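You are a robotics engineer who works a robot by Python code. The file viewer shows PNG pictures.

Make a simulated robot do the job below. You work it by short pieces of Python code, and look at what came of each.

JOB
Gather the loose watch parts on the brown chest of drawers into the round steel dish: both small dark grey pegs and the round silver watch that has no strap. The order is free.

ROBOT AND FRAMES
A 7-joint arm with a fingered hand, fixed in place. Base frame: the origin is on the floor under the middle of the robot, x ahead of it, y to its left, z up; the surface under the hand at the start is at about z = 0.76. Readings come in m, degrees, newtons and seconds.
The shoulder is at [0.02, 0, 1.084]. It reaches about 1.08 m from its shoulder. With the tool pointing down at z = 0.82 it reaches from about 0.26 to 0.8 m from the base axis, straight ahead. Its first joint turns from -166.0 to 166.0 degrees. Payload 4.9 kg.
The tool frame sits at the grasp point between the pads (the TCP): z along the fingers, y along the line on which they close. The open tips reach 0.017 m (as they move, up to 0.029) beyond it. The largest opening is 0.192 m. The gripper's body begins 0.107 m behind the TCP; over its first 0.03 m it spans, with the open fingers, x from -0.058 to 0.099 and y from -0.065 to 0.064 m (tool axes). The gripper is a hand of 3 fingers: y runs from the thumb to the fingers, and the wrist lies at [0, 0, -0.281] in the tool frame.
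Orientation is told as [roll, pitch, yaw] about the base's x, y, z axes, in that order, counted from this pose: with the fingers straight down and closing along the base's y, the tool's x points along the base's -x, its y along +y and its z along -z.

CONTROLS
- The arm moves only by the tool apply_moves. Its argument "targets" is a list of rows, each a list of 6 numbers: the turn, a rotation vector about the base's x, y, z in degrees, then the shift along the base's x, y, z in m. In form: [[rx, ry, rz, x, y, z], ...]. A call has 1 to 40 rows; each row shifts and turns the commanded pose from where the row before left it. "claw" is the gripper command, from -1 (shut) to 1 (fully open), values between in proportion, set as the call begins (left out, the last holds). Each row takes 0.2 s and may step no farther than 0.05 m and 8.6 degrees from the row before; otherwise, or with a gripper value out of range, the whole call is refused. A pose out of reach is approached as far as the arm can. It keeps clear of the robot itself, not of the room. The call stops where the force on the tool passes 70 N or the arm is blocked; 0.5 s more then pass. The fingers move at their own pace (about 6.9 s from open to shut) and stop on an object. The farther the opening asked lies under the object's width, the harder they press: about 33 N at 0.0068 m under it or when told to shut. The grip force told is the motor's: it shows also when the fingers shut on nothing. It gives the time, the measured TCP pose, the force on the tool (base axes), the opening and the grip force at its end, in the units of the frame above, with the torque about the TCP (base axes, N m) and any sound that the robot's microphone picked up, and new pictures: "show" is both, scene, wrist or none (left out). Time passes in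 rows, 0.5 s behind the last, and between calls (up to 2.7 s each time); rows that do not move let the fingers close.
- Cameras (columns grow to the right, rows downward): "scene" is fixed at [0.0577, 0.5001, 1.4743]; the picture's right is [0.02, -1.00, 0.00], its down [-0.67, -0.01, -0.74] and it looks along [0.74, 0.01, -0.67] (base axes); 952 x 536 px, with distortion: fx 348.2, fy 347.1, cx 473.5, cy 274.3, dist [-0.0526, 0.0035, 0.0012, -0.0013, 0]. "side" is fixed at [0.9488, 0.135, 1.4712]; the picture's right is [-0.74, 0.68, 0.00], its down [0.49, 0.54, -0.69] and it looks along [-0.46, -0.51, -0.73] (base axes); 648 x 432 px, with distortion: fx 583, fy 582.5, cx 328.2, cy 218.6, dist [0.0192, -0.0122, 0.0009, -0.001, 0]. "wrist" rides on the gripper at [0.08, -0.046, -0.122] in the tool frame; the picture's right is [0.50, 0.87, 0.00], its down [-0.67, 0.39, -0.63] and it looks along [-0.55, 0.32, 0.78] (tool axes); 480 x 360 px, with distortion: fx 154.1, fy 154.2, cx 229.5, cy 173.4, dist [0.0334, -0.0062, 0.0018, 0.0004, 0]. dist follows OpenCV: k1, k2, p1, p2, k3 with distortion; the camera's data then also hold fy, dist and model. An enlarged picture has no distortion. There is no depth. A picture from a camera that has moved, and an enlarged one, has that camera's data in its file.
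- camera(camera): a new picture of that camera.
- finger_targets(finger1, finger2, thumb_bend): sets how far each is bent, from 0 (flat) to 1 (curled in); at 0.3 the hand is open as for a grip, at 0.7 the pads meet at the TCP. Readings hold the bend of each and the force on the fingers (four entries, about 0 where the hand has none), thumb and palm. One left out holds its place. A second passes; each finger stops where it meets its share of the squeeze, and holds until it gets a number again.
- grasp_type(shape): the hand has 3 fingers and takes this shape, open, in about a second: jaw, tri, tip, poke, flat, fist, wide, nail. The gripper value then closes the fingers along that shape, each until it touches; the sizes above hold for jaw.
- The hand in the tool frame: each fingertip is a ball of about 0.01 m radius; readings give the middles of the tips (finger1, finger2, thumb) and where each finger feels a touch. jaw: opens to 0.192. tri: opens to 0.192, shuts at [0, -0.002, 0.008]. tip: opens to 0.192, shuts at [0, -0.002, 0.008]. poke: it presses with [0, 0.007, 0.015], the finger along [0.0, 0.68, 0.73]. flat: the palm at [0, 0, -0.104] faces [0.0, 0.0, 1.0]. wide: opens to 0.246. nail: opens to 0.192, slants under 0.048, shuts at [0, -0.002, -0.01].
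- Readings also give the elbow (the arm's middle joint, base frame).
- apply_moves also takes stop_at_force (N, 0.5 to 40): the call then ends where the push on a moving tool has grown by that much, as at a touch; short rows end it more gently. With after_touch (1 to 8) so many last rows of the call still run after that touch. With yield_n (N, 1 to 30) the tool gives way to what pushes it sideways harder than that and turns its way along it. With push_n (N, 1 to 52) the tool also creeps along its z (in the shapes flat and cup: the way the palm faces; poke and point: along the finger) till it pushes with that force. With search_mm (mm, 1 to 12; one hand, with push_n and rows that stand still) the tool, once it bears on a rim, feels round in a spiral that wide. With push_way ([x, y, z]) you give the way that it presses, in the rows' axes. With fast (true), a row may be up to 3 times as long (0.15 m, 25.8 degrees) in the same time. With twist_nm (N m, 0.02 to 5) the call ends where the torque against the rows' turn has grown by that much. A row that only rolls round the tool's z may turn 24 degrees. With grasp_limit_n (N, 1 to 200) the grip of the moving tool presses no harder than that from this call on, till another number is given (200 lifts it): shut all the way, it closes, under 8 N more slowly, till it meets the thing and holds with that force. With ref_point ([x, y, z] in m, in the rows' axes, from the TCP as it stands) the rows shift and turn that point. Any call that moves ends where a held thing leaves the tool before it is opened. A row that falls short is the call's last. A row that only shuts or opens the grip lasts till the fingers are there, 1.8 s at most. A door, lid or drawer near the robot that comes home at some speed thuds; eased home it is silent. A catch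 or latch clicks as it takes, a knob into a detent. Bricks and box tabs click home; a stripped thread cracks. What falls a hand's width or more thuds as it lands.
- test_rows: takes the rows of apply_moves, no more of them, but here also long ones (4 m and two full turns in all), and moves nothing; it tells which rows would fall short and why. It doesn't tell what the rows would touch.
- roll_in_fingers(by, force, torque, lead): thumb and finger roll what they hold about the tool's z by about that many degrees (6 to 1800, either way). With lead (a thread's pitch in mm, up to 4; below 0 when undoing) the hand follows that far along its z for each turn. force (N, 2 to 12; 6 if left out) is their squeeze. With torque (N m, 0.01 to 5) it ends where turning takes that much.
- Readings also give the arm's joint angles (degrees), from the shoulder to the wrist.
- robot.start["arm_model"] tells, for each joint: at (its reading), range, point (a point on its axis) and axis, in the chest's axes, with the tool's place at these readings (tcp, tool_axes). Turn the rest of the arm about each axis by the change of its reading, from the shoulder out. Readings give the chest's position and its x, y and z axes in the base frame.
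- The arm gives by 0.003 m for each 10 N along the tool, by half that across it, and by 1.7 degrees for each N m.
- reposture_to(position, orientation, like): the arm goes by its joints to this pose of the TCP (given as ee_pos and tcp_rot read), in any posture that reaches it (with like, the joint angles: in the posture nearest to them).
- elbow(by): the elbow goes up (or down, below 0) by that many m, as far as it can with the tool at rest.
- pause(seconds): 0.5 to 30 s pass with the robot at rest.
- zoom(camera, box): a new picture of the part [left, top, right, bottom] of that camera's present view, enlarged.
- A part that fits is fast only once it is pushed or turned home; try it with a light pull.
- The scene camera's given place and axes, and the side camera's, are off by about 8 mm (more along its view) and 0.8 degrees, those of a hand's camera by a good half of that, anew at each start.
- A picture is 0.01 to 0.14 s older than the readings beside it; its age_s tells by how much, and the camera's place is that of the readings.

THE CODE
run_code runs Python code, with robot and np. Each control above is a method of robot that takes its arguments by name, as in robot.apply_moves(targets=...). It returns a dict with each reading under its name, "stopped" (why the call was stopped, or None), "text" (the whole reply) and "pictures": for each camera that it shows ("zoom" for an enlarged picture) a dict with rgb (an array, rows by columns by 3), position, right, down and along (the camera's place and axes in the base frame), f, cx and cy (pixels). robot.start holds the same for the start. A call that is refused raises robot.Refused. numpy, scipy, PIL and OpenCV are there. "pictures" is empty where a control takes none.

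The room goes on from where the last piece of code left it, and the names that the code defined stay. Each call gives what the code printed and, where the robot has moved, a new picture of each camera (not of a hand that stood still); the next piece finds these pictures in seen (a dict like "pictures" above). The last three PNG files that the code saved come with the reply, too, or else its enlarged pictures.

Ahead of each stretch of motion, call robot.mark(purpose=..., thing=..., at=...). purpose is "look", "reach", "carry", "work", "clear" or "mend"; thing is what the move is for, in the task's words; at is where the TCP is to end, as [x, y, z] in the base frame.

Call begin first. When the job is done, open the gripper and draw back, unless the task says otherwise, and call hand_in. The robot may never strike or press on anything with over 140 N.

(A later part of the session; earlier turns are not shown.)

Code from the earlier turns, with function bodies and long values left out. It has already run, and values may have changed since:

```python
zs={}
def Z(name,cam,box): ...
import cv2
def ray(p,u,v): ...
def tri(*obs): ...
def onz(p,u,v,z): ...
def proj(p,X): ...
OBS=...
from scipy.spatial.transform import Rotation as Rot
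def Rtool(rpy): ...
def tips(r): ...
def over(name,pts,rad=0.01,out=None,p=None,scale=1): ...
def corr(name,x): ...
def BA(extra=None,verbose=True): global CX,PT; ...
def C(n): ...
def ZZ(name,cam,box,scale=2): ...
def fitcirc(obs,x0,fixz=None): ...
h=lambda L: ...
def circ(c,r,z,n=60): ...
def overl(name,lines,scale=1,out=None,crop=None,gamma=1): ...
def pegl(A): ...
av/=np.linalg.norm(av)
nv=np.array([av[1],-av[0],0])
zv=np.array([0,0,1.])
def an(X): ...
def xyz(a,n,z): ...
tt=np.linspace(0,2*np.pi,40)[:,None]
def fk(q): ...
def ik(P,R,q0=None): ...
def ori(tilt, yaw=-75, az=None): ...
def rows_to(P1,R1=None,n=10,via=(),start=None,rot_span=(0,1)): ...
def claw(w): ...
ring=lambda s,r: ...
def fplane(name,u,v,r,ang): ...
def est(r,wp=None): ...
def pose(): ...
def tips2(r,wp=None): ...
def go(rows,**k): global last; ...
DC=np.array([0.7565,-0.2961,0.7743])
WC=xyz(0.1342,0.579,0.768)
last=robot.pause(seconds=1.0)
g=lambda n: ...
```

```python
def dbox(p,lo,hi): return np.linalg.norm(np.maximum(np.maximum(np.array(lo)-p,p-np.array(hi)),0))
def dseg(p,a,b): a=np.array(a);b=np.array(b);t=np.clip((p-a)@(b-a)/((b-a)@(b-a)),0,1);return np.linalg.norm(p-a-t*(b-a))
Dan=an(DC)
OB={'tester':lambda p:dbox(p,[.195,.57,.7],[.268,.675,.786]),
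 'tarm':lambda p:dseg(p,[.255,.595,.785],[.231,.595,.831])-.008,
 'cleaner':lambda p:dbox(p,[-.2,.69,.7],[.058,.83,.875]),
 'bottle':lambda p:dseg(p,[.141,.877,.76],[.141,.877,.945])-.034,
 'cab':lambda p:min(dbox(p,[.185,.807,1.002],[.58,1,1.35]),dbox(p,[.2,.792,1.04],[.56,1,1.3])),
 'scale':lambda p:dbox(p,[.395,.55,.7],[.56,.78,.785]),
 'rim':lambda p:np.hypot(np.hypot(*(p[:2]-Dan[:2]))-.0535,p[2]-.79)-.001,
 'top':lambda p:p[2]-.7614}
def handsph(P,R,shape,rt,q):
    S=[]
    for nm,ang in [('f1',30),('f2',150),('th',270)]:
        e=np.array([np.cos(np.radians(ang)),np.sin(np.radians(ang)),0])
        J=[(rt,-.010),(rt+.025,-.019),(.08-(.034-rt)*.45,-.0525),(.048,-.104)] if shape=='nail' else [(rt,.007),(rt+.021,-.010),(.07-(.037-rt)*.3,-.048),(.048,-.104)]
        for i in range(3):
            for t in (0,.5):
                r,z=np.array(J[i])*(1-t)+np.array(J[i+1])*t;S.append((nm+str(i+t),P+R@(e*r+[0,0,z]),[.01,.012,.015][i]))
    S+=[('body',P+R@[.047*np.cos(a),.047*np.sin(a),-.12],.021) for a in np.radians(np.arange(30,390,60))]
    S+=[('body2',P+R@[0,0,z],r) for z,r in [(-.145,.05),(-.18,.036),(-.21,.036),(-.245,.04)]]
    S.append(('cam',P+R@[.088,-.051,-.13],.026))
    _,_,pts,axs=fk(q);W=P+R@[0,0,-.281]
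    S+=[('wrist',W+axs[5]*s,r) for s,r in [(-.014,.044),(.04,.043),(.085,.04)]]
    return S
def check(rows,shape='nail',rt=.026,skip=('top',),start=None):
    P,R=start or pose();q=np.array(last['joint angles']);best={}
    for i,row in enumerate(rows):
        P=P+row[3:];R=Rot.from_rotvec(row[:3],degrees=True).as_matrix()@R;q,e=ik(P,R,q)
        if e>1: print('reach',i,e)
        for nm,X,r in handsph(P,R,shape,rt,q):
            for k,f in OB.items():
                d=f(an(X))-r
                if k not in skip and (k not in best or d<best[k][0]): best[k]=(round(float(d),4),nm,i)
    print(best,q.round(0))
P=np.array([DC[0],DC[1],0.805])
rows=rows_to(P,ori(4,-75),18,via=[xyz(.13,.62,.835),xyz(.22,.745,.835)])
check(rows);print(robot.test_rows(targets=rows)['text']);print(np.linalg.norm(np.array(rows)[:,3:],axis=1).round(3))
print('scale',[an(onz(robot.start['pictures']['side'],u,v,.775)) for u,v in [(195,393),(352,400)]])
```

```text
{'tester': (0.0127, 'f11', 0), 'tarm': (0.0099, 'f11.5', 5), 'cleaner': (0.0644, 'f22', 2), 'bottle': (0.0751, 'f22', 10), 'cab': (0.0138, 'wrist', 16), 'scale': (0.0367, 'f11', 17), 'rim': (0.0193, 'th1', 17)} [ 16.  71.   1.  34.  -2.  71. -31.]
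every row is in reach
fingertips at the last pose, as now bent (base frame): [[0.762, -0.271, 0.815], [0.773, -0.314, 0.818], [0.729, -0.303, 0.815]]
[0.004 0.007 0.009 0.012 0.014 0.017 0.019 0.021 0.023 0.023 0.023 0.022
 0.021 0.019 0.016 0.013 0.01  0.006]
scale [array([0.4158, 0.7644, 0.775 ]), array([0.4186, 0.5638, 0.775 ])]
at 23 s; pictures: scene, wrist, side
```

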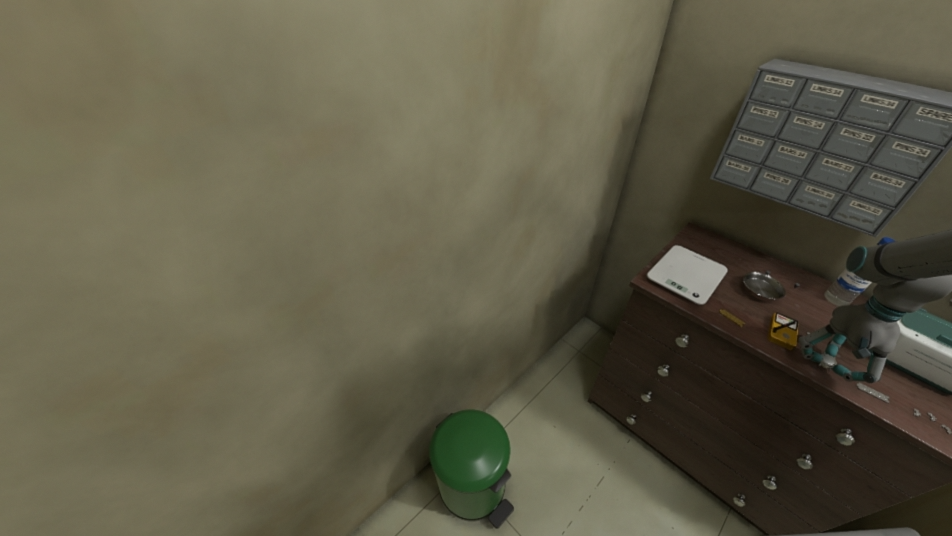

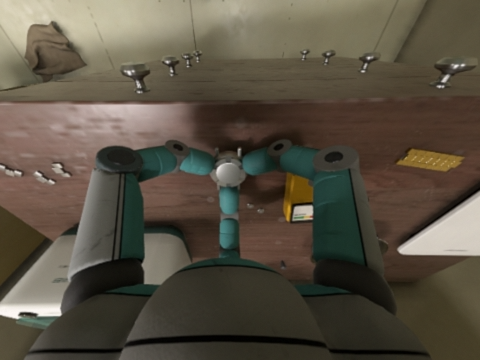

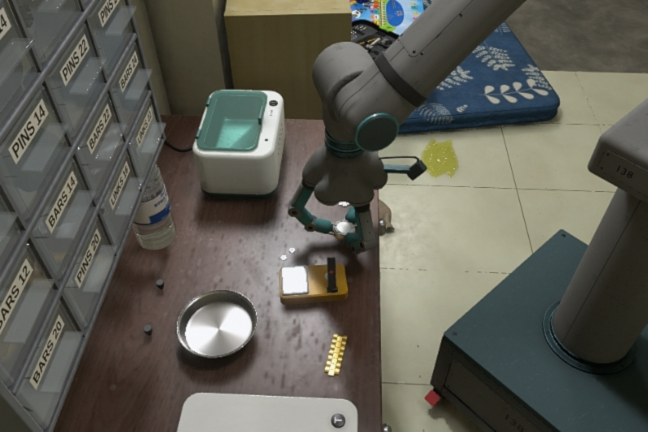

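```python
P=np.array([DC[0],DC[1],0.803])-nv*.003
rows=rows_to(P,ori(4.5,-75),18,via=[xyz(.122,.62,.85),xyz(.22,.742,.838)])
check(rows)
robot.mark(purpose='carry',thing='round silver watch',at=[P[0],P[1],0.779])
go(rows)
ZZ('w10_dish','wrist',[150,100,330,235],2);ZZ('s10_dish','side',[120,240,330,380],2);ZZ('s10_wrist','side',[100,60,340,220],1);
```

```text
{'tester': (0.0136, 'f11', 0), 'tarm': (0.0168, 'f11.5', 5), 'cleaner': (0.0626, 'f22', 2), 'bottle': (0.0758, 'f22', 10), 'cab': (0.0191, 'wrist', 16), 'scale': (0.0349, 'f11', 17), 'rim': (0.0169, 'f11', 17)} [ 16.  69.   2.  36.  -2.  69. -30.]
time_s: 27.4
ee_pos: [0.7534, -0.2955, 0.8028]
tcp_rot: [2.3, -3.7, -75.0]
ft_force: [0.7, -0.4, -0.9]
wrist_torque: [0.02, 0.0, -0.02]
width: 0.0335
grasp_force: 6.5
shape: nail
bend: [0.7, 0.7, 0.56]
finger forces: [4.7, 4.0, 0.0, 0.1, 3.4, 0.0]
fingertips: [[0.0228, 0.0119, -0.011], [-0.0218, 0.0131, -0.0116], [0.0, -0.0267, -0.011]]
touch: [[0.0162, 0.0098, -0.0026], [-0.0144, 0.0087, -0.0096], [-0.0011, -0.0197, -0.004]]
joint angles: [16.3, 68.6, 2.9, 35.8, -2.2, 68.8, -30.6]
est [ 0.7534 -0.2959  0.8045] [0.3172 0.7447 0.8045] tips [[0.339, 0.7302, 0.8144], [0.3174, 0.7691, 0.818], [0.2942, 0.7303, 0.8144]]
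w10_dish (358, 480, 3) 411.8 212.9 195.0
s10_dish (436, 648, 3) 1804.1 642.1 -64.3
s10_wrist (436, 648, 3) 1579.5 615.8 431.0
at 27 s; pictures: scene, wrist, side, w10_dish.png, s10_dish.png, s10_wrist.png
```

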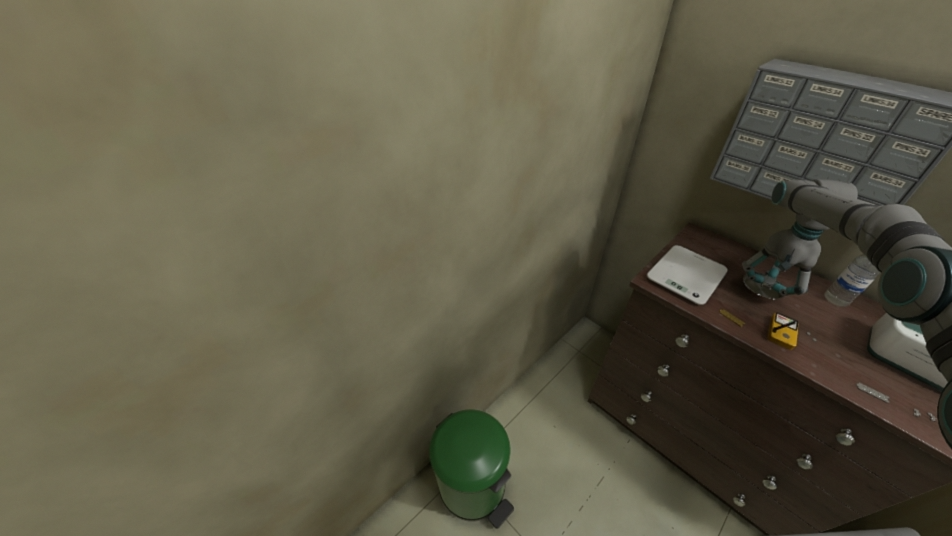

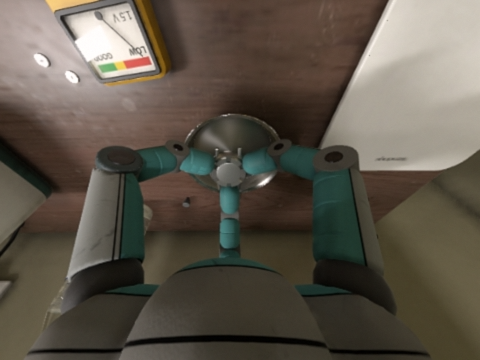

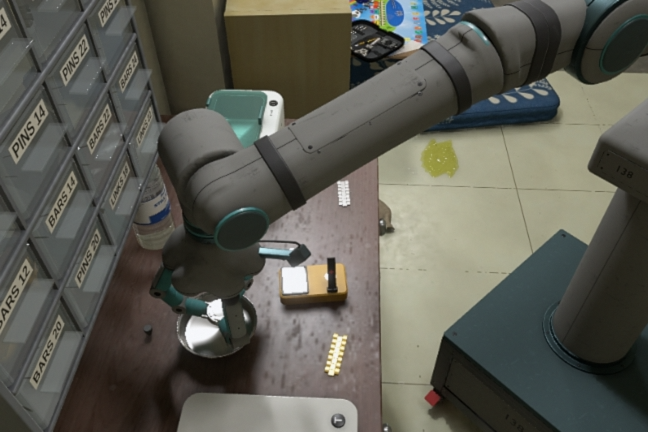

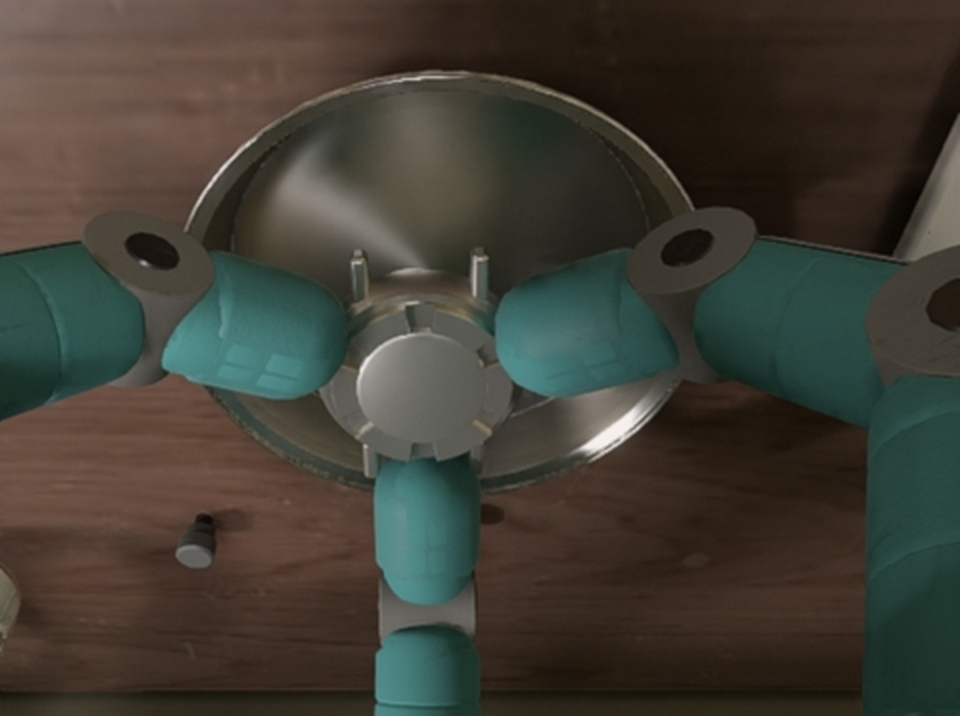

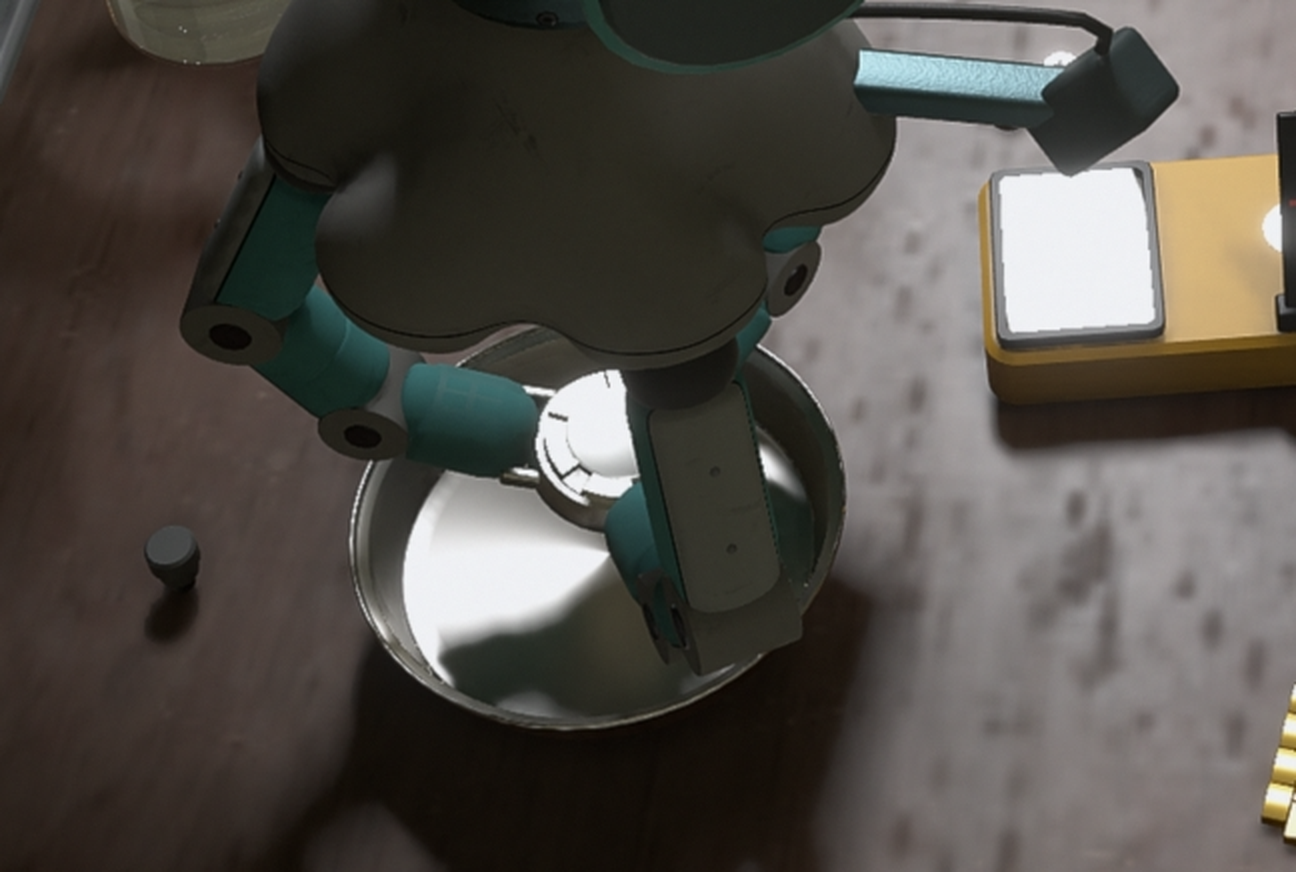

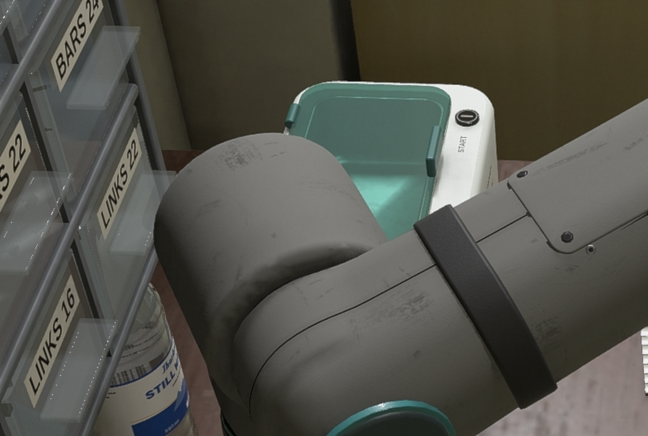

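```python
r10=last
OBS['pegA'].append(('w10_dish',195/2,556/2,1))
BA(verbose=False)
for k in ['pegA','pegB','dishc']: print(k,PT[k].round(4),an(PT[k]))
wr=('w10_dish',h([(445,70),(187,226),(693,208),(300,468),(580,472),(280,116),(620,124),(668,401),(222,409)]))
f=fitcirc([wr],[.755,-.295,.7908,.055],fixz=.7908);print(f,an(f[0][:3]))
f=fitcirc([wr,('s_dish2',h([(710,57),(1105,390),(189,495),(600,829),(380,162),(1000,160),(950,695),(300,730)]))],[.755,-.295,.7908,.055]);print(f,an(f[0][:3]))
overl('w10_dish',[circ(DC,.0546,.7908),circ(DC,.0458,.7745)],2)
```

```text
cost 15.642120142391917 140 69
[-2.5  1.7 -3.3] [ 0.07 -1.04  0.92]
[ 3.5 -6.7 -3.7] [-0.42 -0.18 -0.6 ]
[ 1.4 -0.2 -3.6] [-0.09 -0.44  0.01]
pegA [ 0.7779 -0.4212  0.7746] [0.245  0.85   0.7746]
pegB [ 0.8316 -0.3627  0.7749] [0.3244 0.8473 0.7749]
dishc [ 0.7578 -0.2958  0.7734] [0.3204 0.7478 0.7734]
(array([ 0.7591, -0.2964, -0.3429,  0.0542]), np.float64(0.0008)) [ 0.3208  0.7491 -0.3429]
(array([ 0.7588, -0.2961,  0.7909,  0.0545]), np.float64(0.001)) [0.3208 0.7487 0.7909]
at 27 s; pictures: w10_dish_o.png
```

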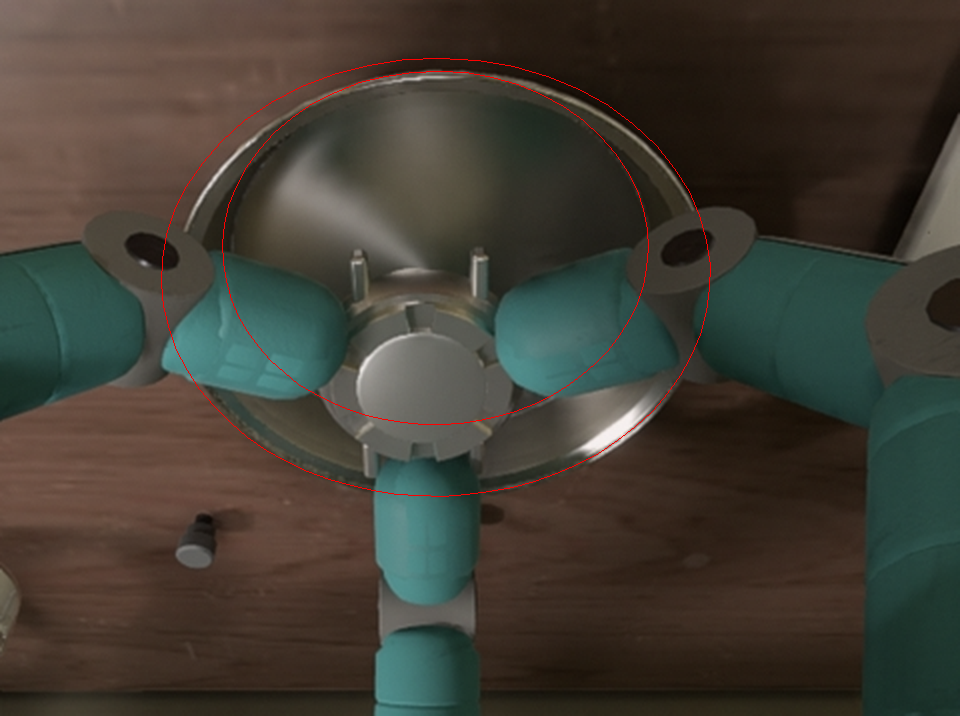

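```python
DC=np.array([0.7587,-0.2961,0.7740]);Dan=an(DC)
P=xyz(0.3208,0.7405,0.784)
robot.mark(purpose='carry',thing='round silver watch',at=P.tolist())
go(rows_to(P,ori(3,-75),7,via=[P+[0,0,.012]]),stop_at_force=1.5)
ZZ('w11_dish','wrist',[150,100,330,235],2);ZZ('c11_dish','scene',[730,255,820,310],1);
```

```text
time_s: 29.5
ee_pos: [0.7533, -0.2896, 0.7849]
tcp_rot: [1.4, -2.9, -75.0]
ft_force: [0.5, 0.1, -1.5]
wrist_torque: [0.0, 0.04, -0.02]
width: 0.0334
grasp_force: 7.4
shape: nail
bend: [0.7, 0.7, 0.56]
finger forces: [4.9, 4.5, 0.1, 0.0, 4.1, 0.0]
fingertips: [[0.0224, 0.0132, -0.011], [-0.0218, 0.0131, -0.0116], [0.0, -0.0267, -0.011]]
touch: [[0.016, 0.0113, -0.0028], [-0.0156, 0.0084, -0.0075], [-0.002, -0.0202, -0.0043]]
joint angles: [16.0, 71.6, 2.3, 33.7, -1.9, 69.7, -30.4]
stopped in row 7: the force on the tool changed by as much as was asked; the commanded pose now lies on the row's line, as far along as the tool got
est [ 0.7528 -0.2898  0.786 ] [0.3212 0.74   0.786 ] tips [[0.344, 0.7268, 0.7961], [0.3215, 0.7647, 0.799], [0.2982, 0.7258, 0.7963]]
w11_dish (358, 480, 3) 411.8 212.9 195.0
c11_dish (537, 952, 3) 3191.1 -2425.9 192.9
at 30 s; pictures: scene, wrist, side, w11_dish.png, c11_dish.png
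```

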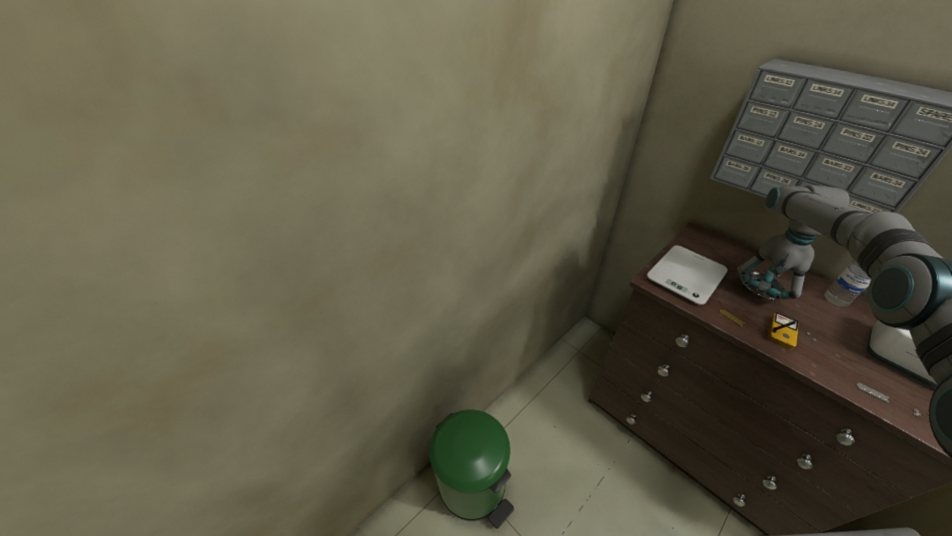

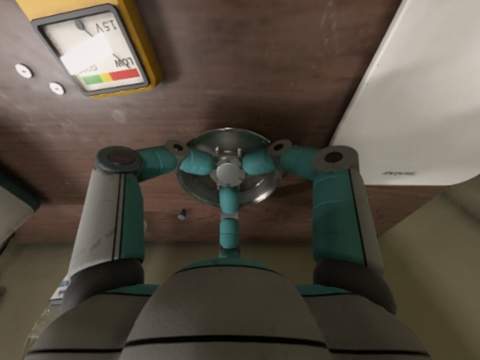

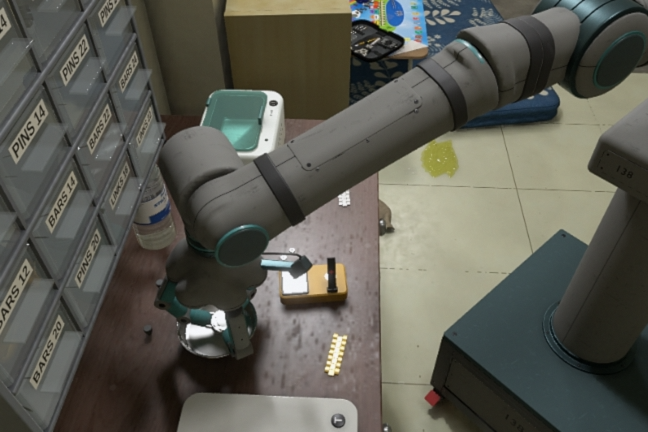

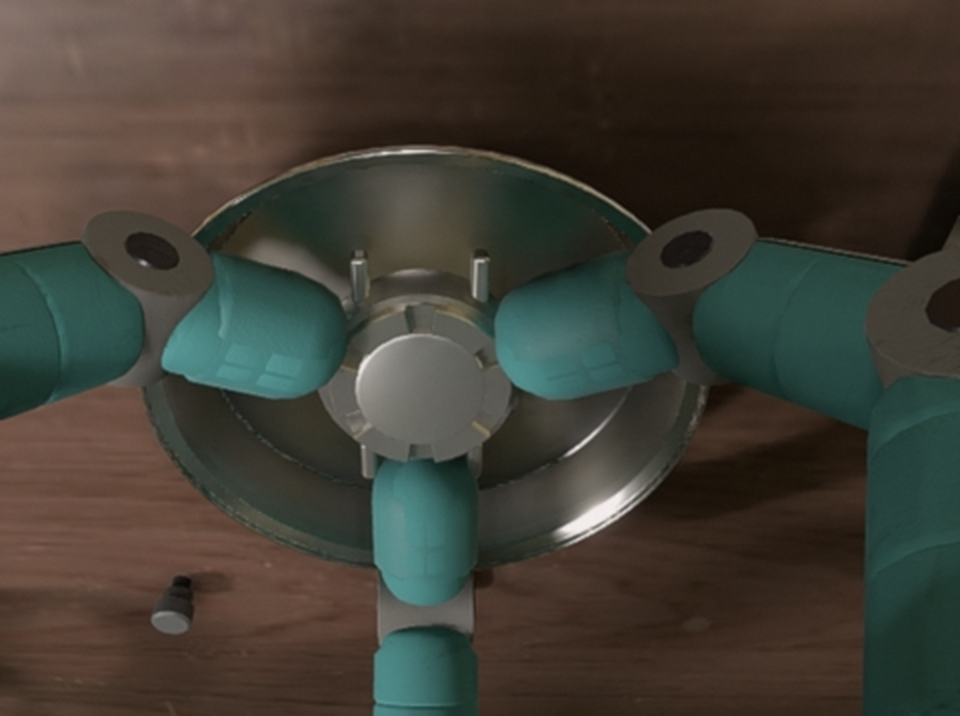

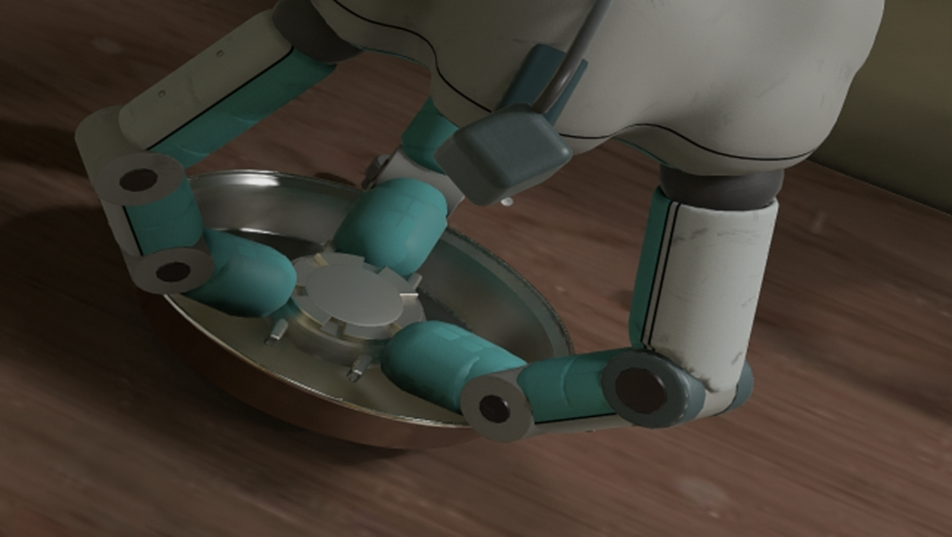

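```python
r11=last
OBS['pegA'].append(('w11_dish',171/2,622/2,1))
P0,_=pose()
robot.mark(purpose='clear',thing='round silver watch',at=(P0+[0,0,.002]).tolist())
go([[0]*6,[0,0,0,0,0,.001],[0,0,0,0,0,.001]],claw=claw(0.046))
ZZ('w12_dish','wrist',[150,100,330,235],2);ZZ('c12_dish','scene',[730,255,820,310],1);
```

```text
time_s: 31.2
ee_pos: [0.7537, -0.2905, 0.7881]
tcp_rot: [1.5, -3.0, -75.0]
ft_force: [-0.5, -0.9, 1.5]
wrist_torque: [0.08, 0.03, -0.01]
width: 0.048
grasp_force: 0.0
shape: nail
bend: [0.65, 0.66, 0.53]
finger forces: [1.6, 0.0, 0.0, 0.0, 0.1, 0.0]
fingertips: [[0.0286, 0.0166, -0.01], [-0.0279, 0.0157, -0.0106], [-0.0005, -0.0317, -0.0107]]
touch: [[0.041, 0.0214, -0.0038], -, -]
joint angles: [16.0, 71.7, 2.1, 33.5, -1.9, 70.0, -30.4]
est [ 0.7534 -0.2899  0.7875] [0.3214 0.7404 0.7875] tips [[0.3503, 0.7236, 0.7964], [0.3209, 0.7718, 0.7999], [0.2939, 0.7242, 0.7974]]
w12_dish (358, 480, 3) 411.8 212.9 195.0
c12_dish (537, 952, 3) 3191.1 -2425.9 192.9
at 31 s; pictures: scene, wrist, side, w12_dish.png, c12_dish.png
```

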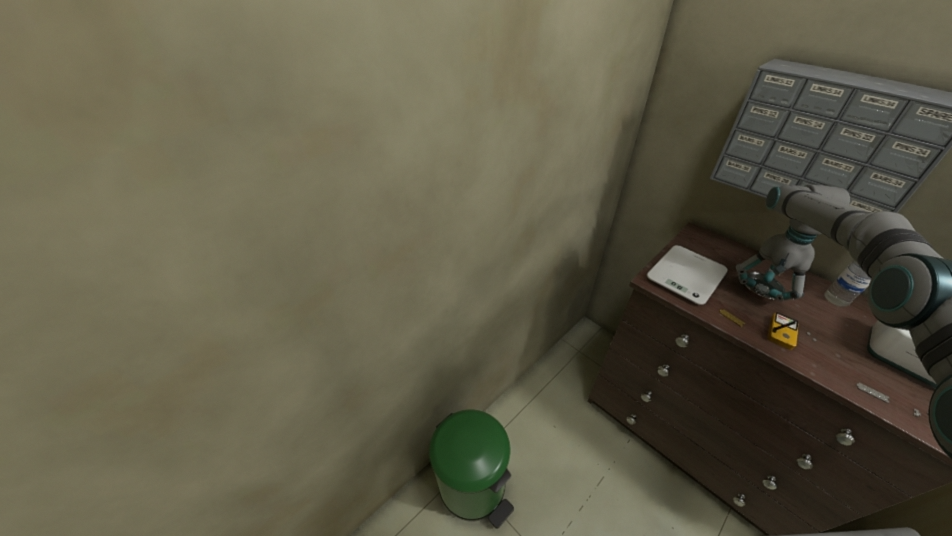

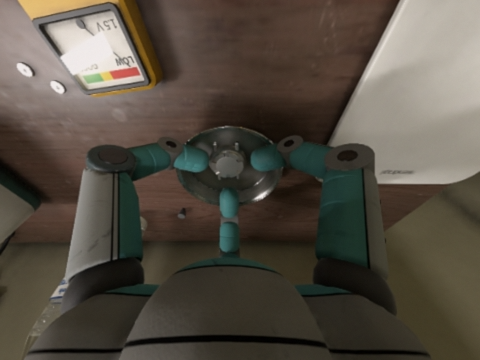

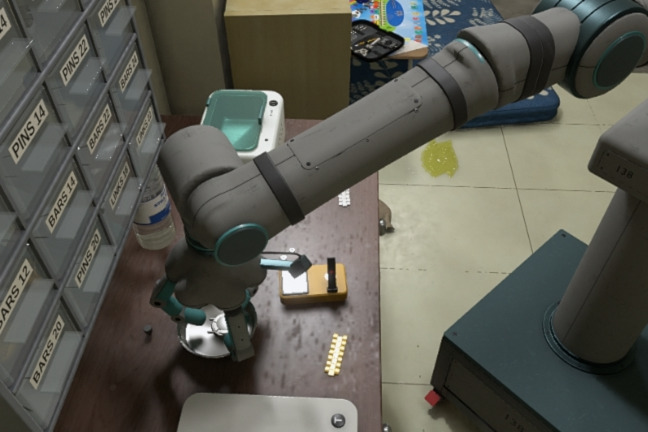

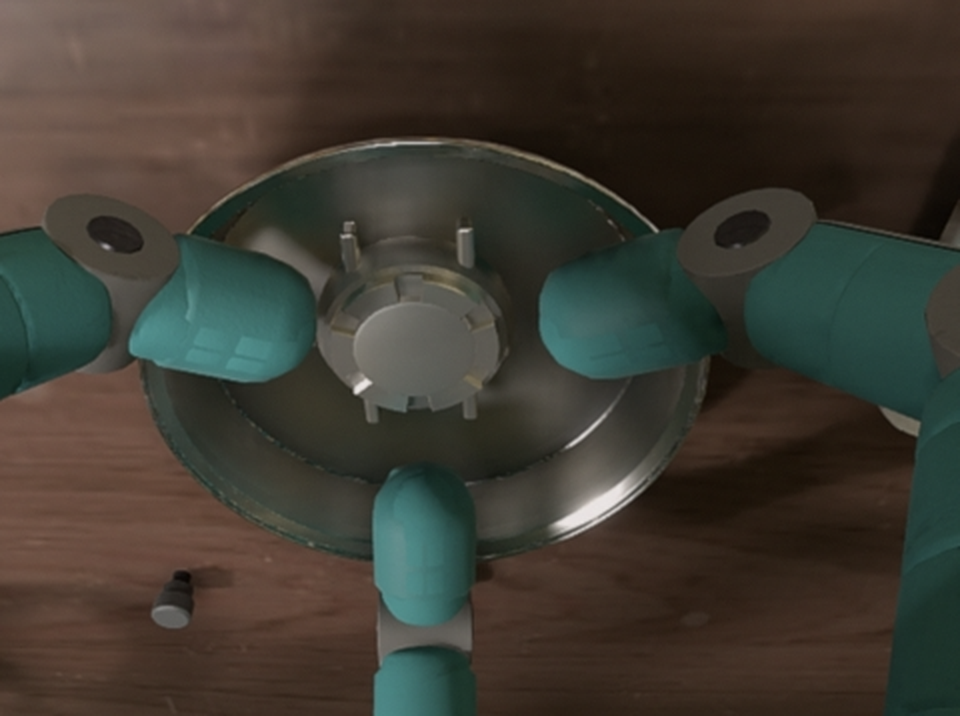

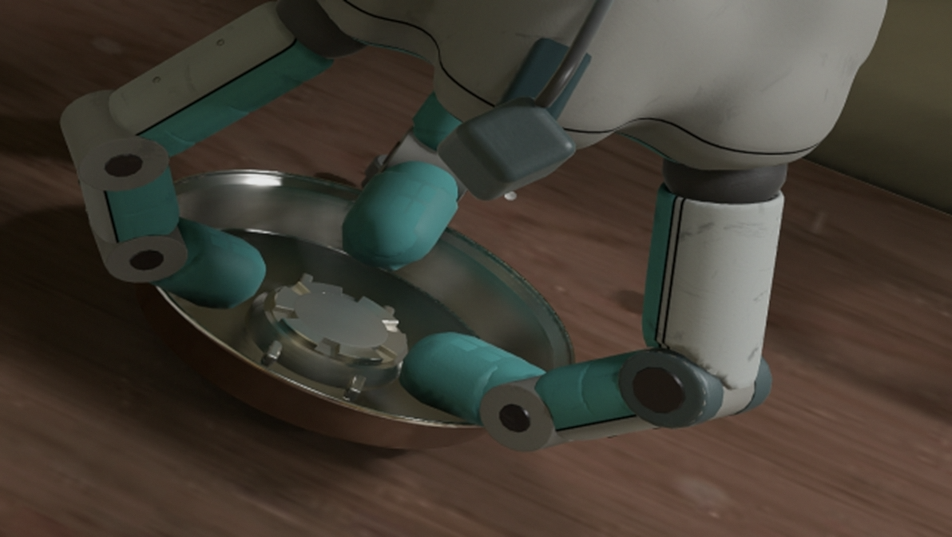

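```python
OBS['pegA'].append(('w12_dish',171/2,616/2,1))
BA(verbose=False)
for k in ['pegA','pegB','dishc','cell1','L16','cabLR']: print(k,PT[k].round(4),an(PT[k]))
def pip_of(D,B=np.array([.048,-.104]),L1=.0594,L2=.0405):
    d=D-B;l=np.linalg.norm(d);a=(L1**2-L2**2+l*l)/(2*l);hh=np.sqrt(L1**2-a*a);u=d/l;p=np.array([u[1],-u[0]]);return B+a*u+hh*p
_g=np.random.default_rng(0).normal(size=(120,3));SP=_g/np.linalg.norm(_g,axis=1)[:,None]
def fingerpts(rt):
    out={}
    for nm,ang in [('f1',30),('f2',150),('th',270)]:
        e=np.array([np.cos(np.radians(ang)),np.sin(np.radians(ang)),0]);l=np.cross(zv,e)
        T_=np.array([rt,-.010]);D=np.array([rt+.025,-.0193]);Pp=pip_of(D);B=np.array([.048,-.104])
        v=lambda p:e*p[0]+zv*p[1];pts=[]
        ring=np.cos(tt)*e+np.sin(tt)*zv
        for t in (0,.25,.5,.7): pts.append(v(T_+(D-T_)*t)+SP*.0104)
        for s in (-1,0,1):
            pts.append(v(D)+ring*.0093+l*s*.0105);pts.append(v(Pp)+ring*.0106+l*s*(.0135 if nm=='th' else .0115))
            for t in (.25,.5,.75): pts.append(v(D+(Pp-D)*t)+ring*.009+l*s*.009);pts.append(v(Pp+(B-Pp)*t)+ring*.0105+l*s*.010)
        out[nm]=np.vstack(pts)
    return out
MAN=np.stack([av,nv,zv])
def vbox(p,lo,hi): return np.linalg.norm(np.maximum(np.maximum(np.array(lo)-p,p-np.array(hi)),0),axis=1)
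def ddish(p):
    q=np.stack([np.hypot(p[:,0]-Dan[0],p[:,1]-Dan[1]),p[:,2]],1);a=np.array([.047,.773]);b=np.array([.0536,.790])
    t=np.clip((q-a)@(b-a)/((b-a)@(b-a)),0,1);return np.linalg.norm(q-a-t[:,None]*(b-a),axis=1)-.001
def fine(P,R,rt,q0=None):
    F={k:(P+v@R.T)@MAN.T for k,v in fingerpts(rt).items()};al=np.vstack(list(F.values()))
    q,e=ik(P,R,last['joint angles'] if q0 is None else q0);_,_,pts,axs=fk(q);W=P+R@[0,0,-.281];ax=axs[5];u=np.cross(ax,R[:,2])
    ring=np.cos(tt)*u+np.sin(tt)*R[:,2];ring2=np.cos(tt)*R[:,0]+np.sin(tt)*R[:,1]
    Wp=np.vstack([W+ax*s+ring*r for s,r in [(-.04,.028),(-.034,.036),(0,.037),(.04,.04),(.08,.035),(.108,.027)]]+[W+R[:,2]*s+ring2*.037 for s in (0,.02,.04,.07,.1)])@MAN.T
    cab=min(vbox(Wp,[.185,.807,1.002],[.58,1,1.35]).min(),vbox(Wp,[.2,.793,1.04],[.56,1,1.3]).min())
    bot=(np.hypot(al[:,0]-.141,al[:,1]-.879)-.034).min()
    return dict(cab=round(cab,4),dish={k:round(float(ddish(v).min()),4) for k,v in F.items()},top={k:round(float(v[:,2].min()-.7612),4) for k,v in F.items()},bot=round(bot,3),reach=round(e,1),q=q.round(0).tolist())
def pegpose(G,R,h=.0128): return np.array([G[0],G[1],.7612+h])+R[:,2]*.010
for nm,L in [('pegA',[(24,0,0),(25,15,15),(25,20,20),(26,20,20),(26,25,25),(27,25,25),(25,25,15),(28,30,30)]),('pegB',[(22,0,0),(23,0,0),(24,0,0),(23,-3,-3),(24,-3,-3)])]:
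    for tl,dy,da in L:
        R=ori(tl,-74.5+dy,-44.5+da);print(nm,tl,dy,da,fine(pegpose(PT[nm],R),R,.021))
```

```text
cost 19.690509380268104 144 69
[-2.3  1.1 -4.9] [ 0.02 -1.12  0.91]
[ 4.3 -6.4 -5. ] [-0.4  -0.23 -0.68]
[ 1.3 -0.2 -3.7] [-0.08 -0.43 -0.01]
pegA [ 0.7784 -0.4214  0.7737] [0.2452 0.8505 0.7737]
pegB [ 0.8322 -0.3626  0.7743] [0.3249 0.8476 0.7743]
dishc [ 0.7581 -0.2956  0.7729] [0.3207 0.7479 0.7729]
cell1 [ 0.5853 -0.3462  0.7625] [0.1634 0.6601 0.7625]
L16 [ 0.8128 -0.3322  1.0595] [0.3329 0.8125 1.0595]
cabLR [ 0.7101 -0.4347  1.0059] [0.1879 0.8111 1.0059]
pegA 24 0 0 {'cab': np.float64(0.0077), 'dish': {'f1': -0.0009, 'f2': 0.0782, 'th': 0.0693}, 'top': {'f1': -0.0017, 'f2': 0.0111, 'th': -0.0017}, 'bot': np.float64(0.036), 'reach': np.float64(0.0), 'q': [22.0, 69.0, 9.0, 37.0, -13.0, 43.0, -30.0]}
pegA 25 15 15 {'cab': np.float64(0.0113), 'dish': {'f1': -0.001, 'f2': 0.0748, 'th': 0.0739}, 'top': {'f1': -0.0019, 'f2': 0.0114, 'th': -0.0019}, 'bot': np.float64(0.017), 'reach': np.float64(0.0), 'q': [24.0, 66.0, 10.0, 40.0, -4.0, 40.0, -52.0]}
pegA 25 20 20 {'cab': np.float64(0.0149), 'dish': {'f1': -0.0009, 'f2': 0.0736, 'th': 0.0754}, 'top': {'f1': -0.0019, 'f2': 0.0114, 'th': -0.0019}, 'bot': np.float64(0.01), 'reach': np.float64(0.0), 'q': [25.0, 67.0, 9.0, 39.0, 0.0, 40.0, -60.0]}
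pegA 26 20 20 {'cab': np.float64(0.0188), 'dish': {'f1': -0.001, 'f2': 0.0735, 'th': 0.0755}, 'top': {'f1': -0.0021, 'f2': 0.0117, 'th': -0.0021}, 'bot': np.float64(0.01), 'reach': np.float64(0.0), 'q': [25.0, 66.0, 10.0, 40.0, 0.0, 38.0, -60.0]}
pegA 26 25 25 {'cab': np.float64(0.0155), 'dish': {'f1': -0.0009, 'f2': 0.0722, 'th': 0.077}, 'top': {'f1': -0.0021, 'f2': 0.0117, 'th': -0.0021}, 'bot': np.float64(0.003), 'reach': np.float64(0.0), 'q': [25.0, 66.0, 10.0, 39.0, 4.0, 39.0, -68.0]}
pegA 27 25 25 {'cab': np.float64(0.0192), 'dish': {'f1': -0.0009, 'f2': 0.0721, 'th': 0.0771}, 'top': {'f1': -0.0023, 'f2': 0.012, 'th': -0.0023}, 'bot': np.float64(0.003), 'reach': np.float64(0.0), 'q': [25.0, 65.0, 11.0, 40.0, 4.0, 37.0, -69.0]}
pegA 25 25 15 {'cab': np.float64(0.0113), 'dish': {'f1': -0.001, 'f2': 0.0721, 'th': 0.0766}, 'top': {'f1': -0.0035, 'f2': 0.0113, 'th': -0.0005}, 'bot': np.float64(0.005), 'reach': np.float64(0.0), 'q': [24.0, 66.0, 10.0, 40.0, -4.0, 39.0, -62.0]}
pegA 28 30 30 {'cab': np.float64(0.0189), 'dish': {'f1': -0.001, 'f2': 0.0706, 'th': 0.0786}, 'top': {'f1': -0.0026, 'f2': 0.0123, 'th': -0.0026}, 'bot': np.float64(-0.003), 'reach': np.float64(0.0), 'q': [26.0, 65.0, 11.0, 39.0, 9.0, 38.0, -78.0]}
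pegB 22 0 0 {'cab': np.float64(0.0009), 'dish': {'f1': 0.0158, 'f2': 0.0544, 'th': 0.0083}, 'top': {'f1': -0.0014, 'f2': 0.0104, 'th': -0.0014}, 'bot': np.float64(0.094), 'reach': np.float64(2.7), 'q': [17.0, 94.0, -12.0, 20.0, -12.0, 59.0, -28.0]}
pegB 23 0 0 {'cab': np.float64(0.0054), 'dish': {'f1': 0.0153, 'f2': 0.0542, 'th': 0.0078}, 'top': {'f1': -0.0016, 'f2': 0.0107, 'th': -0.0016}, 'bot': np.float64(0.094), 'reach': np.float64(0.0), 'q': [17.0, 91.0, -9.0, 20.0, -13.0, 57.0, -27.0]}
pegB 24 0 0 {'cab': np.float64(0.0099), 'dish': {'f1': 0.0148, 'f2': 0.054, 'th': 0.0072}, 'top': {'f1': -0.0017, 'f2': 0.0111, 'th': -0.0017}, 'bot': np.float64(0.094), 'reach': np.float64(0.0), 'q': [16.0, 84.0, -1.0, 23.0, -14.0, 53.0, -26.0]}
pegB 23 -3 -3 {'cab': np.float64(0.0052), 'dish': {'f1': 0.0189, 'f2': 0.0542, 'th': 0.0042}, 'top': {'f1': -0.0016, 'f2': 0.0107, 'th': -0.0016}, 'bot': np.float64(0.098), 'reach': np.float64(1.4), 'q': [16.0, 94.0, -12.0, 20.0, -14.0, 59.0, -24.0]}
pegB 24 -3 -3 {'cab': np.float64(0.0097), 'dish': {'f1': 0.0185, 'f2': 0.0539, 'th': 0.0038}, 'top': {'f1': -0.0017, 'f2': 0.0111, 'th': -0.0017}, 'bot': np.float64(0.099), 'reach': np.float64(0.0), 'q': [16.0, 87.0, -4.0, 22.0, -15.0, 55.0, -22.0]}
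at 31 s; pictures: none, as the robot has not moved
```

```python
for nm,L in [('pegA',[(25,-15,-15),(26,-20,-20),(27,-20,-20),(28,-20,-20),(26,-20,-12),(26,-24,-14),(25,-22,-8),(28,-25,-25),(27,-18,-18)]),('pegB',[(23.5,3,3),(24,3,3),(23,5,5)])]:
    for tl,dy,da in L:
        R=ori(tl,-74.5+dy,-44.5+da);print(nm,tl,dy,da,fine(pegpose(PT[nm],R,.0145),R,.020))
```

```text
pegA 25 -15 -15 {'cab': np.float64(0.0074), 'dish': {'f1': 0.003, 'f2': 0.0791, 'th': 0.0573}, 'top': {'f1': -0.0, 'f2': 0.0127, 'th': -0.0}, 'bot': np.float64(0.048), 'reach': np.float64(0.0), 'q': [20.0, 72.0, 9.0, 33.0, -21.0, 49.0, -9.0]}
pegA 26 -20 -20 {'cab': np.float64(0.0087), 'dish': {'f1': 0.0093, 'f2': 0.0794, 'th': 0.0508}, 'top': {'f1': -0.0002, 'f2': 0.0129, 'th': -0.0002}, 'bot': np.float64(0.043), 'reach': np.float64(0.0), 'q': [19.0, 73.0, 10.0, 31.0, -24.0, 50.0, -2.0]}
pegA 27 -20 -20 {'cab': np.float64(0.0131), 'dish': {'f1': 0.0087, 'f2': 0.0792, 'th': 0.0502}, 'top': {'f1': -0.0004, 'f2': 0.0132, 'th': -0.0004}, 'bot': np.float64(0.043), 'reach': np.float64(0.0), 'q': [19.0, 71.0, 11.0, 32.0, -25.0, 49.0, -1.0]}
pegA 28 -20 -20 {'cab': np.float64(0.0175), 'dish': {'f1': 0.008, 'f2': 0.0791, 'th': 0.0494}, 'top': {'f1': -0.0006, 'f2': 0.0135, 'th': -0.0006}, 'bot': np.float64(0.043), 'reach': np.float64(0.0), 'q': [19.0, 70.0, 13.0, 32.0, -27.0, 48.0, 1.0]}
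pegA 26 -20 -12 {'cab': np.float64(0.0134), 'dish': {'f1': 0.0094, 'f2': 0.0795, 'th': 0.0525}, 'top': {'f1': 0.0009, 'f2': 0.0129, 'th': -0.0016}, 'bot': np.float64(0.039), 'reach': np.float64(0.0), 'q': [20.0, 68.0, 12.0, 35.0, -21.0, 45.0, -3.0]}
pegA 26 -24 -14 {'cab': np.float64(0.0124), 'dish': {'f1': 0.015, 'f2': 0.0798, 'th': 0.0478}, 'top': {'f1': 0.0012, 'f2': 0.0128, 'th': -0.0021}, 'bot': np.float64(0.035), 'reach': np.float64(0.0), 'q': [20.0, 69.0, 12.0, 34.0, -22.0, 46.0, 1.0]}
pegA 25 -22 -8 {'cab': np.float64(0.0105), 'dish': {'f1': 0.0132, 'f2': 0.0799, 'th': 0.0515}, 'top': {'f1': 0.0019, 'f2': 0.0124, 'th': -0.0023}, 'bot': np.float64(0.035), 'reach': np.float64(0.0), 'q': [21.0, 69.0, 11.0, 35.0, -18.0, 45.0, -4.0]}
pegA 28 -25 -25 {'cab': np.float64(0.0136), 'dish': {'f1': 0.015, 'f2': 0.0795, 'th': 0.0436}, 'top': {'f1': -0.0006, 'f2': 0.0135, 'th': -0.0006}, 'bot': np.float64(0.038), 'reach': np.float64(0.0), 'q': [18.0, 73.0, 11.0, 29.0, -28.0, 52.0, 5.0]}
pegA 27 -18 -18 {'cab': np.float64(0.0145), 'dish': {'f1': 0.0059, 'f2': 0.079, 'th': 0.0524}, 'top': {'f1': -0.0004, 'f2': 0.0132, 'th': -0.0004}, 'bot': np.float64(0.045), 'reach': np.float64(0.0), 'q': [19.0, 70.0, 12.0, 33.0, -25.0, 47.0, -3.0]}
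pegB 23.5 3 3 {'cab': np.float64(0.0075), 'dish': {'f1': 0.0119, 'f2': 0.0531, 'th': 0.0114}, 'top': {'f1': 0.0003, 'f2': 0.0122, 'th': 0.0003}, 'bot': np.float64(0.091), 'reach': np.float64(0.0), 'q': [17.0, 84.0, -1.0, 24.0, -12.0, 53.0, -30.0]}
pegB 24 3 3 {'cab': np.float64(0.0097), 'dish': {'f1': 0.0116, 'f2': 0.053, 'th': 0.0112}, 'top': {'f1': 0.0002, 'f2': 0.0124, 'th': 0.0002}, 'bot': np.float64(0.091), 'reach': np.float64(0.0), 'q': [17.0, 82.0, 1.0, 25.0, -13.0, 51.0, -29.0]}
pegB 23 5 5 {'cab': np.float64(0.0051), 'dish': {'f1': 0.0098, 'f2': 0.0532, 'th': 0.0141}, 'top': {'f1': 0.0003, 'f2': 0.012, 'th': 0.0003}, 'bot': np.float64(0.088), 'reach': np.float64(0.0), 'q': [17.0, 85.0, -2.0, 23.0, -11.0, 54.0, -33.0]}
at 31 s; pictures: none, as the robot has not moved
```

```python
def checkf(rows,rt,start=None,show=False):
    P,R=start or pose();q=last['joint angles'];out=[]
    rts=np.broadcast_to(rt,len(rows))
    for i,row in enumerate(rows):
        P=P+row[3:];R=Rot.from_rotvec(row[:3],degrees=True).as_matrix()@R;f=fine(P,R,rts[i],q);q=f['q']
        out.append([f['cab'],min(f['dish'].values()),min(f['top'].values()),f['bot'],f['reach'],*an(P)])
    out=np.array(out);np.set_printoptions(suppress=True,linewidth=150);print('cab dish top bottle reach a n z');print(out if show else (out[:,:4].min(0),out[:,4].max()))
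RB=ori(24.5,-71.5,-41.5)
GB=pegpose(PT['pegB'],RB,.0145)-RB[:,2]*[1,1,0]*.0015
HB=GB+[0,0,.020]-nv*.004
rows=rows_to(HB,RB,16,via=[xyz(.3214,.738,.835),xyz(.324,.825,.84)],rot_span=(0.03,.88))
checkf(rows,np.maximum(.0215,.033-.002*np.arange(16)),show=True);print(robot.test_rows(targets=rows)['text']);check(rows,rt=.0215)
```

```text
cab dish top bottle reach a n z
[[0.022  0.0032 0.0284 0.142  0.     0.3214 0.7404 0.7909]
 [0.0256 0.0086 0.0333 0.143  0.     0.3215 0.741  0.796 ]
 [0.0298 0.0152 0.0393 0.143  0.     0.3215 0.743  0.8023]
 [0.0336 0.022  0.0456 0.143  0.     0.3216 0.7469 0.8089]
 [0.0362 0.0286 0.0514 0.143  0.     0.3218 0.7532 0.8151]
 [0.0362 0.0336 0.0562 0.142  0.     0.3221 0.7618 0.8201]
 [0.0331 0.0373 0.0592 0.141  0.     0.3225 0.7725 0.8235]
 [0.029  0.037  0.0601 0.134  0.     0.3228 0.7846 0.8249]
 [0.0244 0.0316 0.0587 0.125  0.     0.3232 0.7972 0.824 ]
 [0.0206 0.0256 0.0553 0.116  0.     0.3237 0.8094 0.821 ]
 [0.018  0.0211 0.05   0.109  0.     0.324  0.8205 0.8161]
 [0.0169 0.0163 0.0434 0.103  0.     0.3244 0.8298 0.8098]
 [0.0194 0.0133 0.0362 0.099  0.     0.3246 0.837  0.8029]
 [0.0185 0.0143 0.0292 0.096  0.     0.3248 0.8422 0.7961]
 [0.0155 0.0148 0.0235 0.094  0.     0.325  0.8454 0.7904]
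 [0.0138 0.0146 0.0198 0.093  0.     0.3251 0.8471 0.7866]]
every row is in reach
fingertips at the last pose, as now bent (base frame): [[0.836, -0.327, 0.789], [0.85, -0.378, 0.809], [0.799, -0.37, 0.789]]
{'tester': (0.0365, 'th1', 0), 'tarm': (0.0853, 'th2', 0), 'cleaner': (0.184, 'th2', 5), 'bottle': (0.0937, 'th2', 15), 'cab': (0.0099, 'wrist', 15), 'scale': (0.021, 'f12', 15), 'rim': (0.0052, 'f11', 0)} [ 17.  75.   3.  31. -13.  49. -28.]
at 31 s; pictures: scene, wrist, side
```

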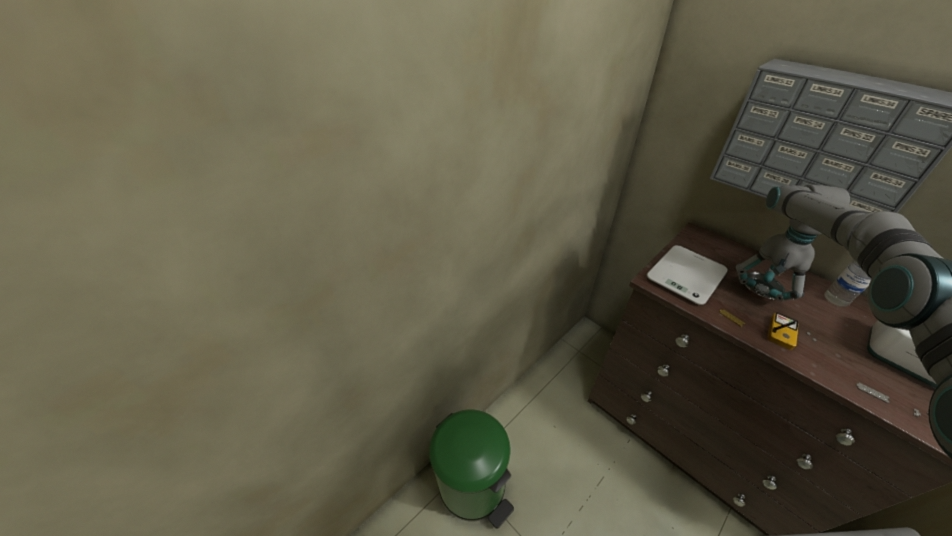

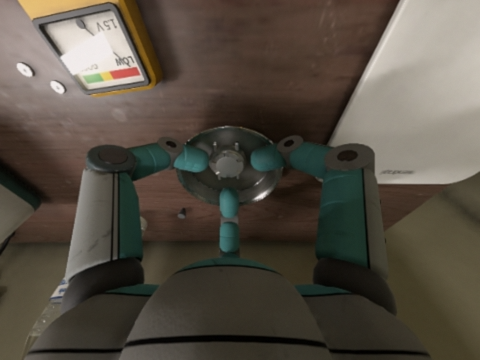

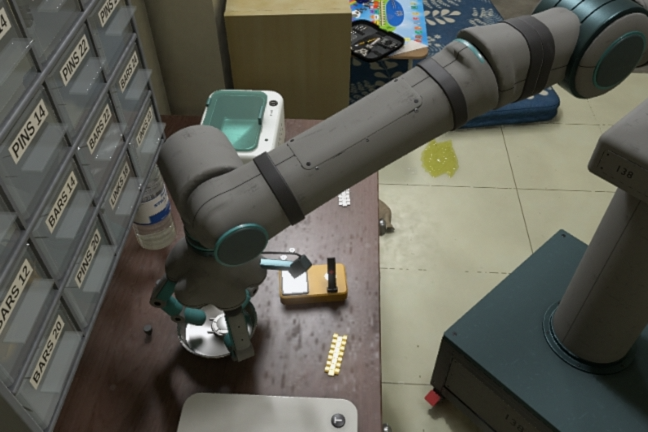

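```python
rows=rows_to(HB,RB,15,via=[xyz(.3214,.738,.828),xyz(.324,.826,.834)],rot_span=(0.03,.88))
checkf(rows,.0215)
robot.mark(purpose='reach',thing='small dark grey peg',at=GB.tolist())
go(rows,claw=claw(0.024))
r13=last
ZZ('w13_peg','wrist',[185,130,275,198],2);ZZ('s13_peg','side',[100,280,208,352],2);
for n in ['w13_peg','s13_peg']: overl(n,[circ(PT['pegB'],.005,PT['pegB'][2])],2,out=n+'.png')
```

```text
cab dish top bottle reach a n z
(array([0.0138, 0.0075, 0.0198, 0.093 ]), np.float64(0.0))
time_s: 34.7
ee_pos: [0.8314, -0.3604, 0.7872]
tcp_rot: [13.0, -20.9, -74.0]
ft_force: [-0.2, -0.5, 0.1]
wrist_torque: [0.02, 0.0, 0.02]
width: 0.024
grasp_force: 0.0
shape: nail
bend: [0.71, 0.71, 0.58]
finger forces: [0.0, 0.0, 0.1, 0.0, 0.0, 0.0]
fingertips: [[0.0184, 0.0104, -0.011], [-0.0179, 0.0114, -0.0109], [0.0002, -0.0221, -0.0102]]
joint angles: [16.5, 74.4, 3.8, 31.3, -13.4, 48.9, -27.9]
est [ 0.8313 -0.3611  0.7875] [0.3253 0.8459 0.7875] tips [[0.3428, 0.8307, 0.7931], [0.3269, 0.8607, 0.8062], [0.3056, 0.8325, 0.7921]]
w13_peg (358, 480, 3) 814.2 237.6 228.7
s13_peg (436, 648, 3) 3516.8 1370.8 -368.0
at 35 s; pictures: scene, wrist, side, w13_peg.png, s13_peg.png
```

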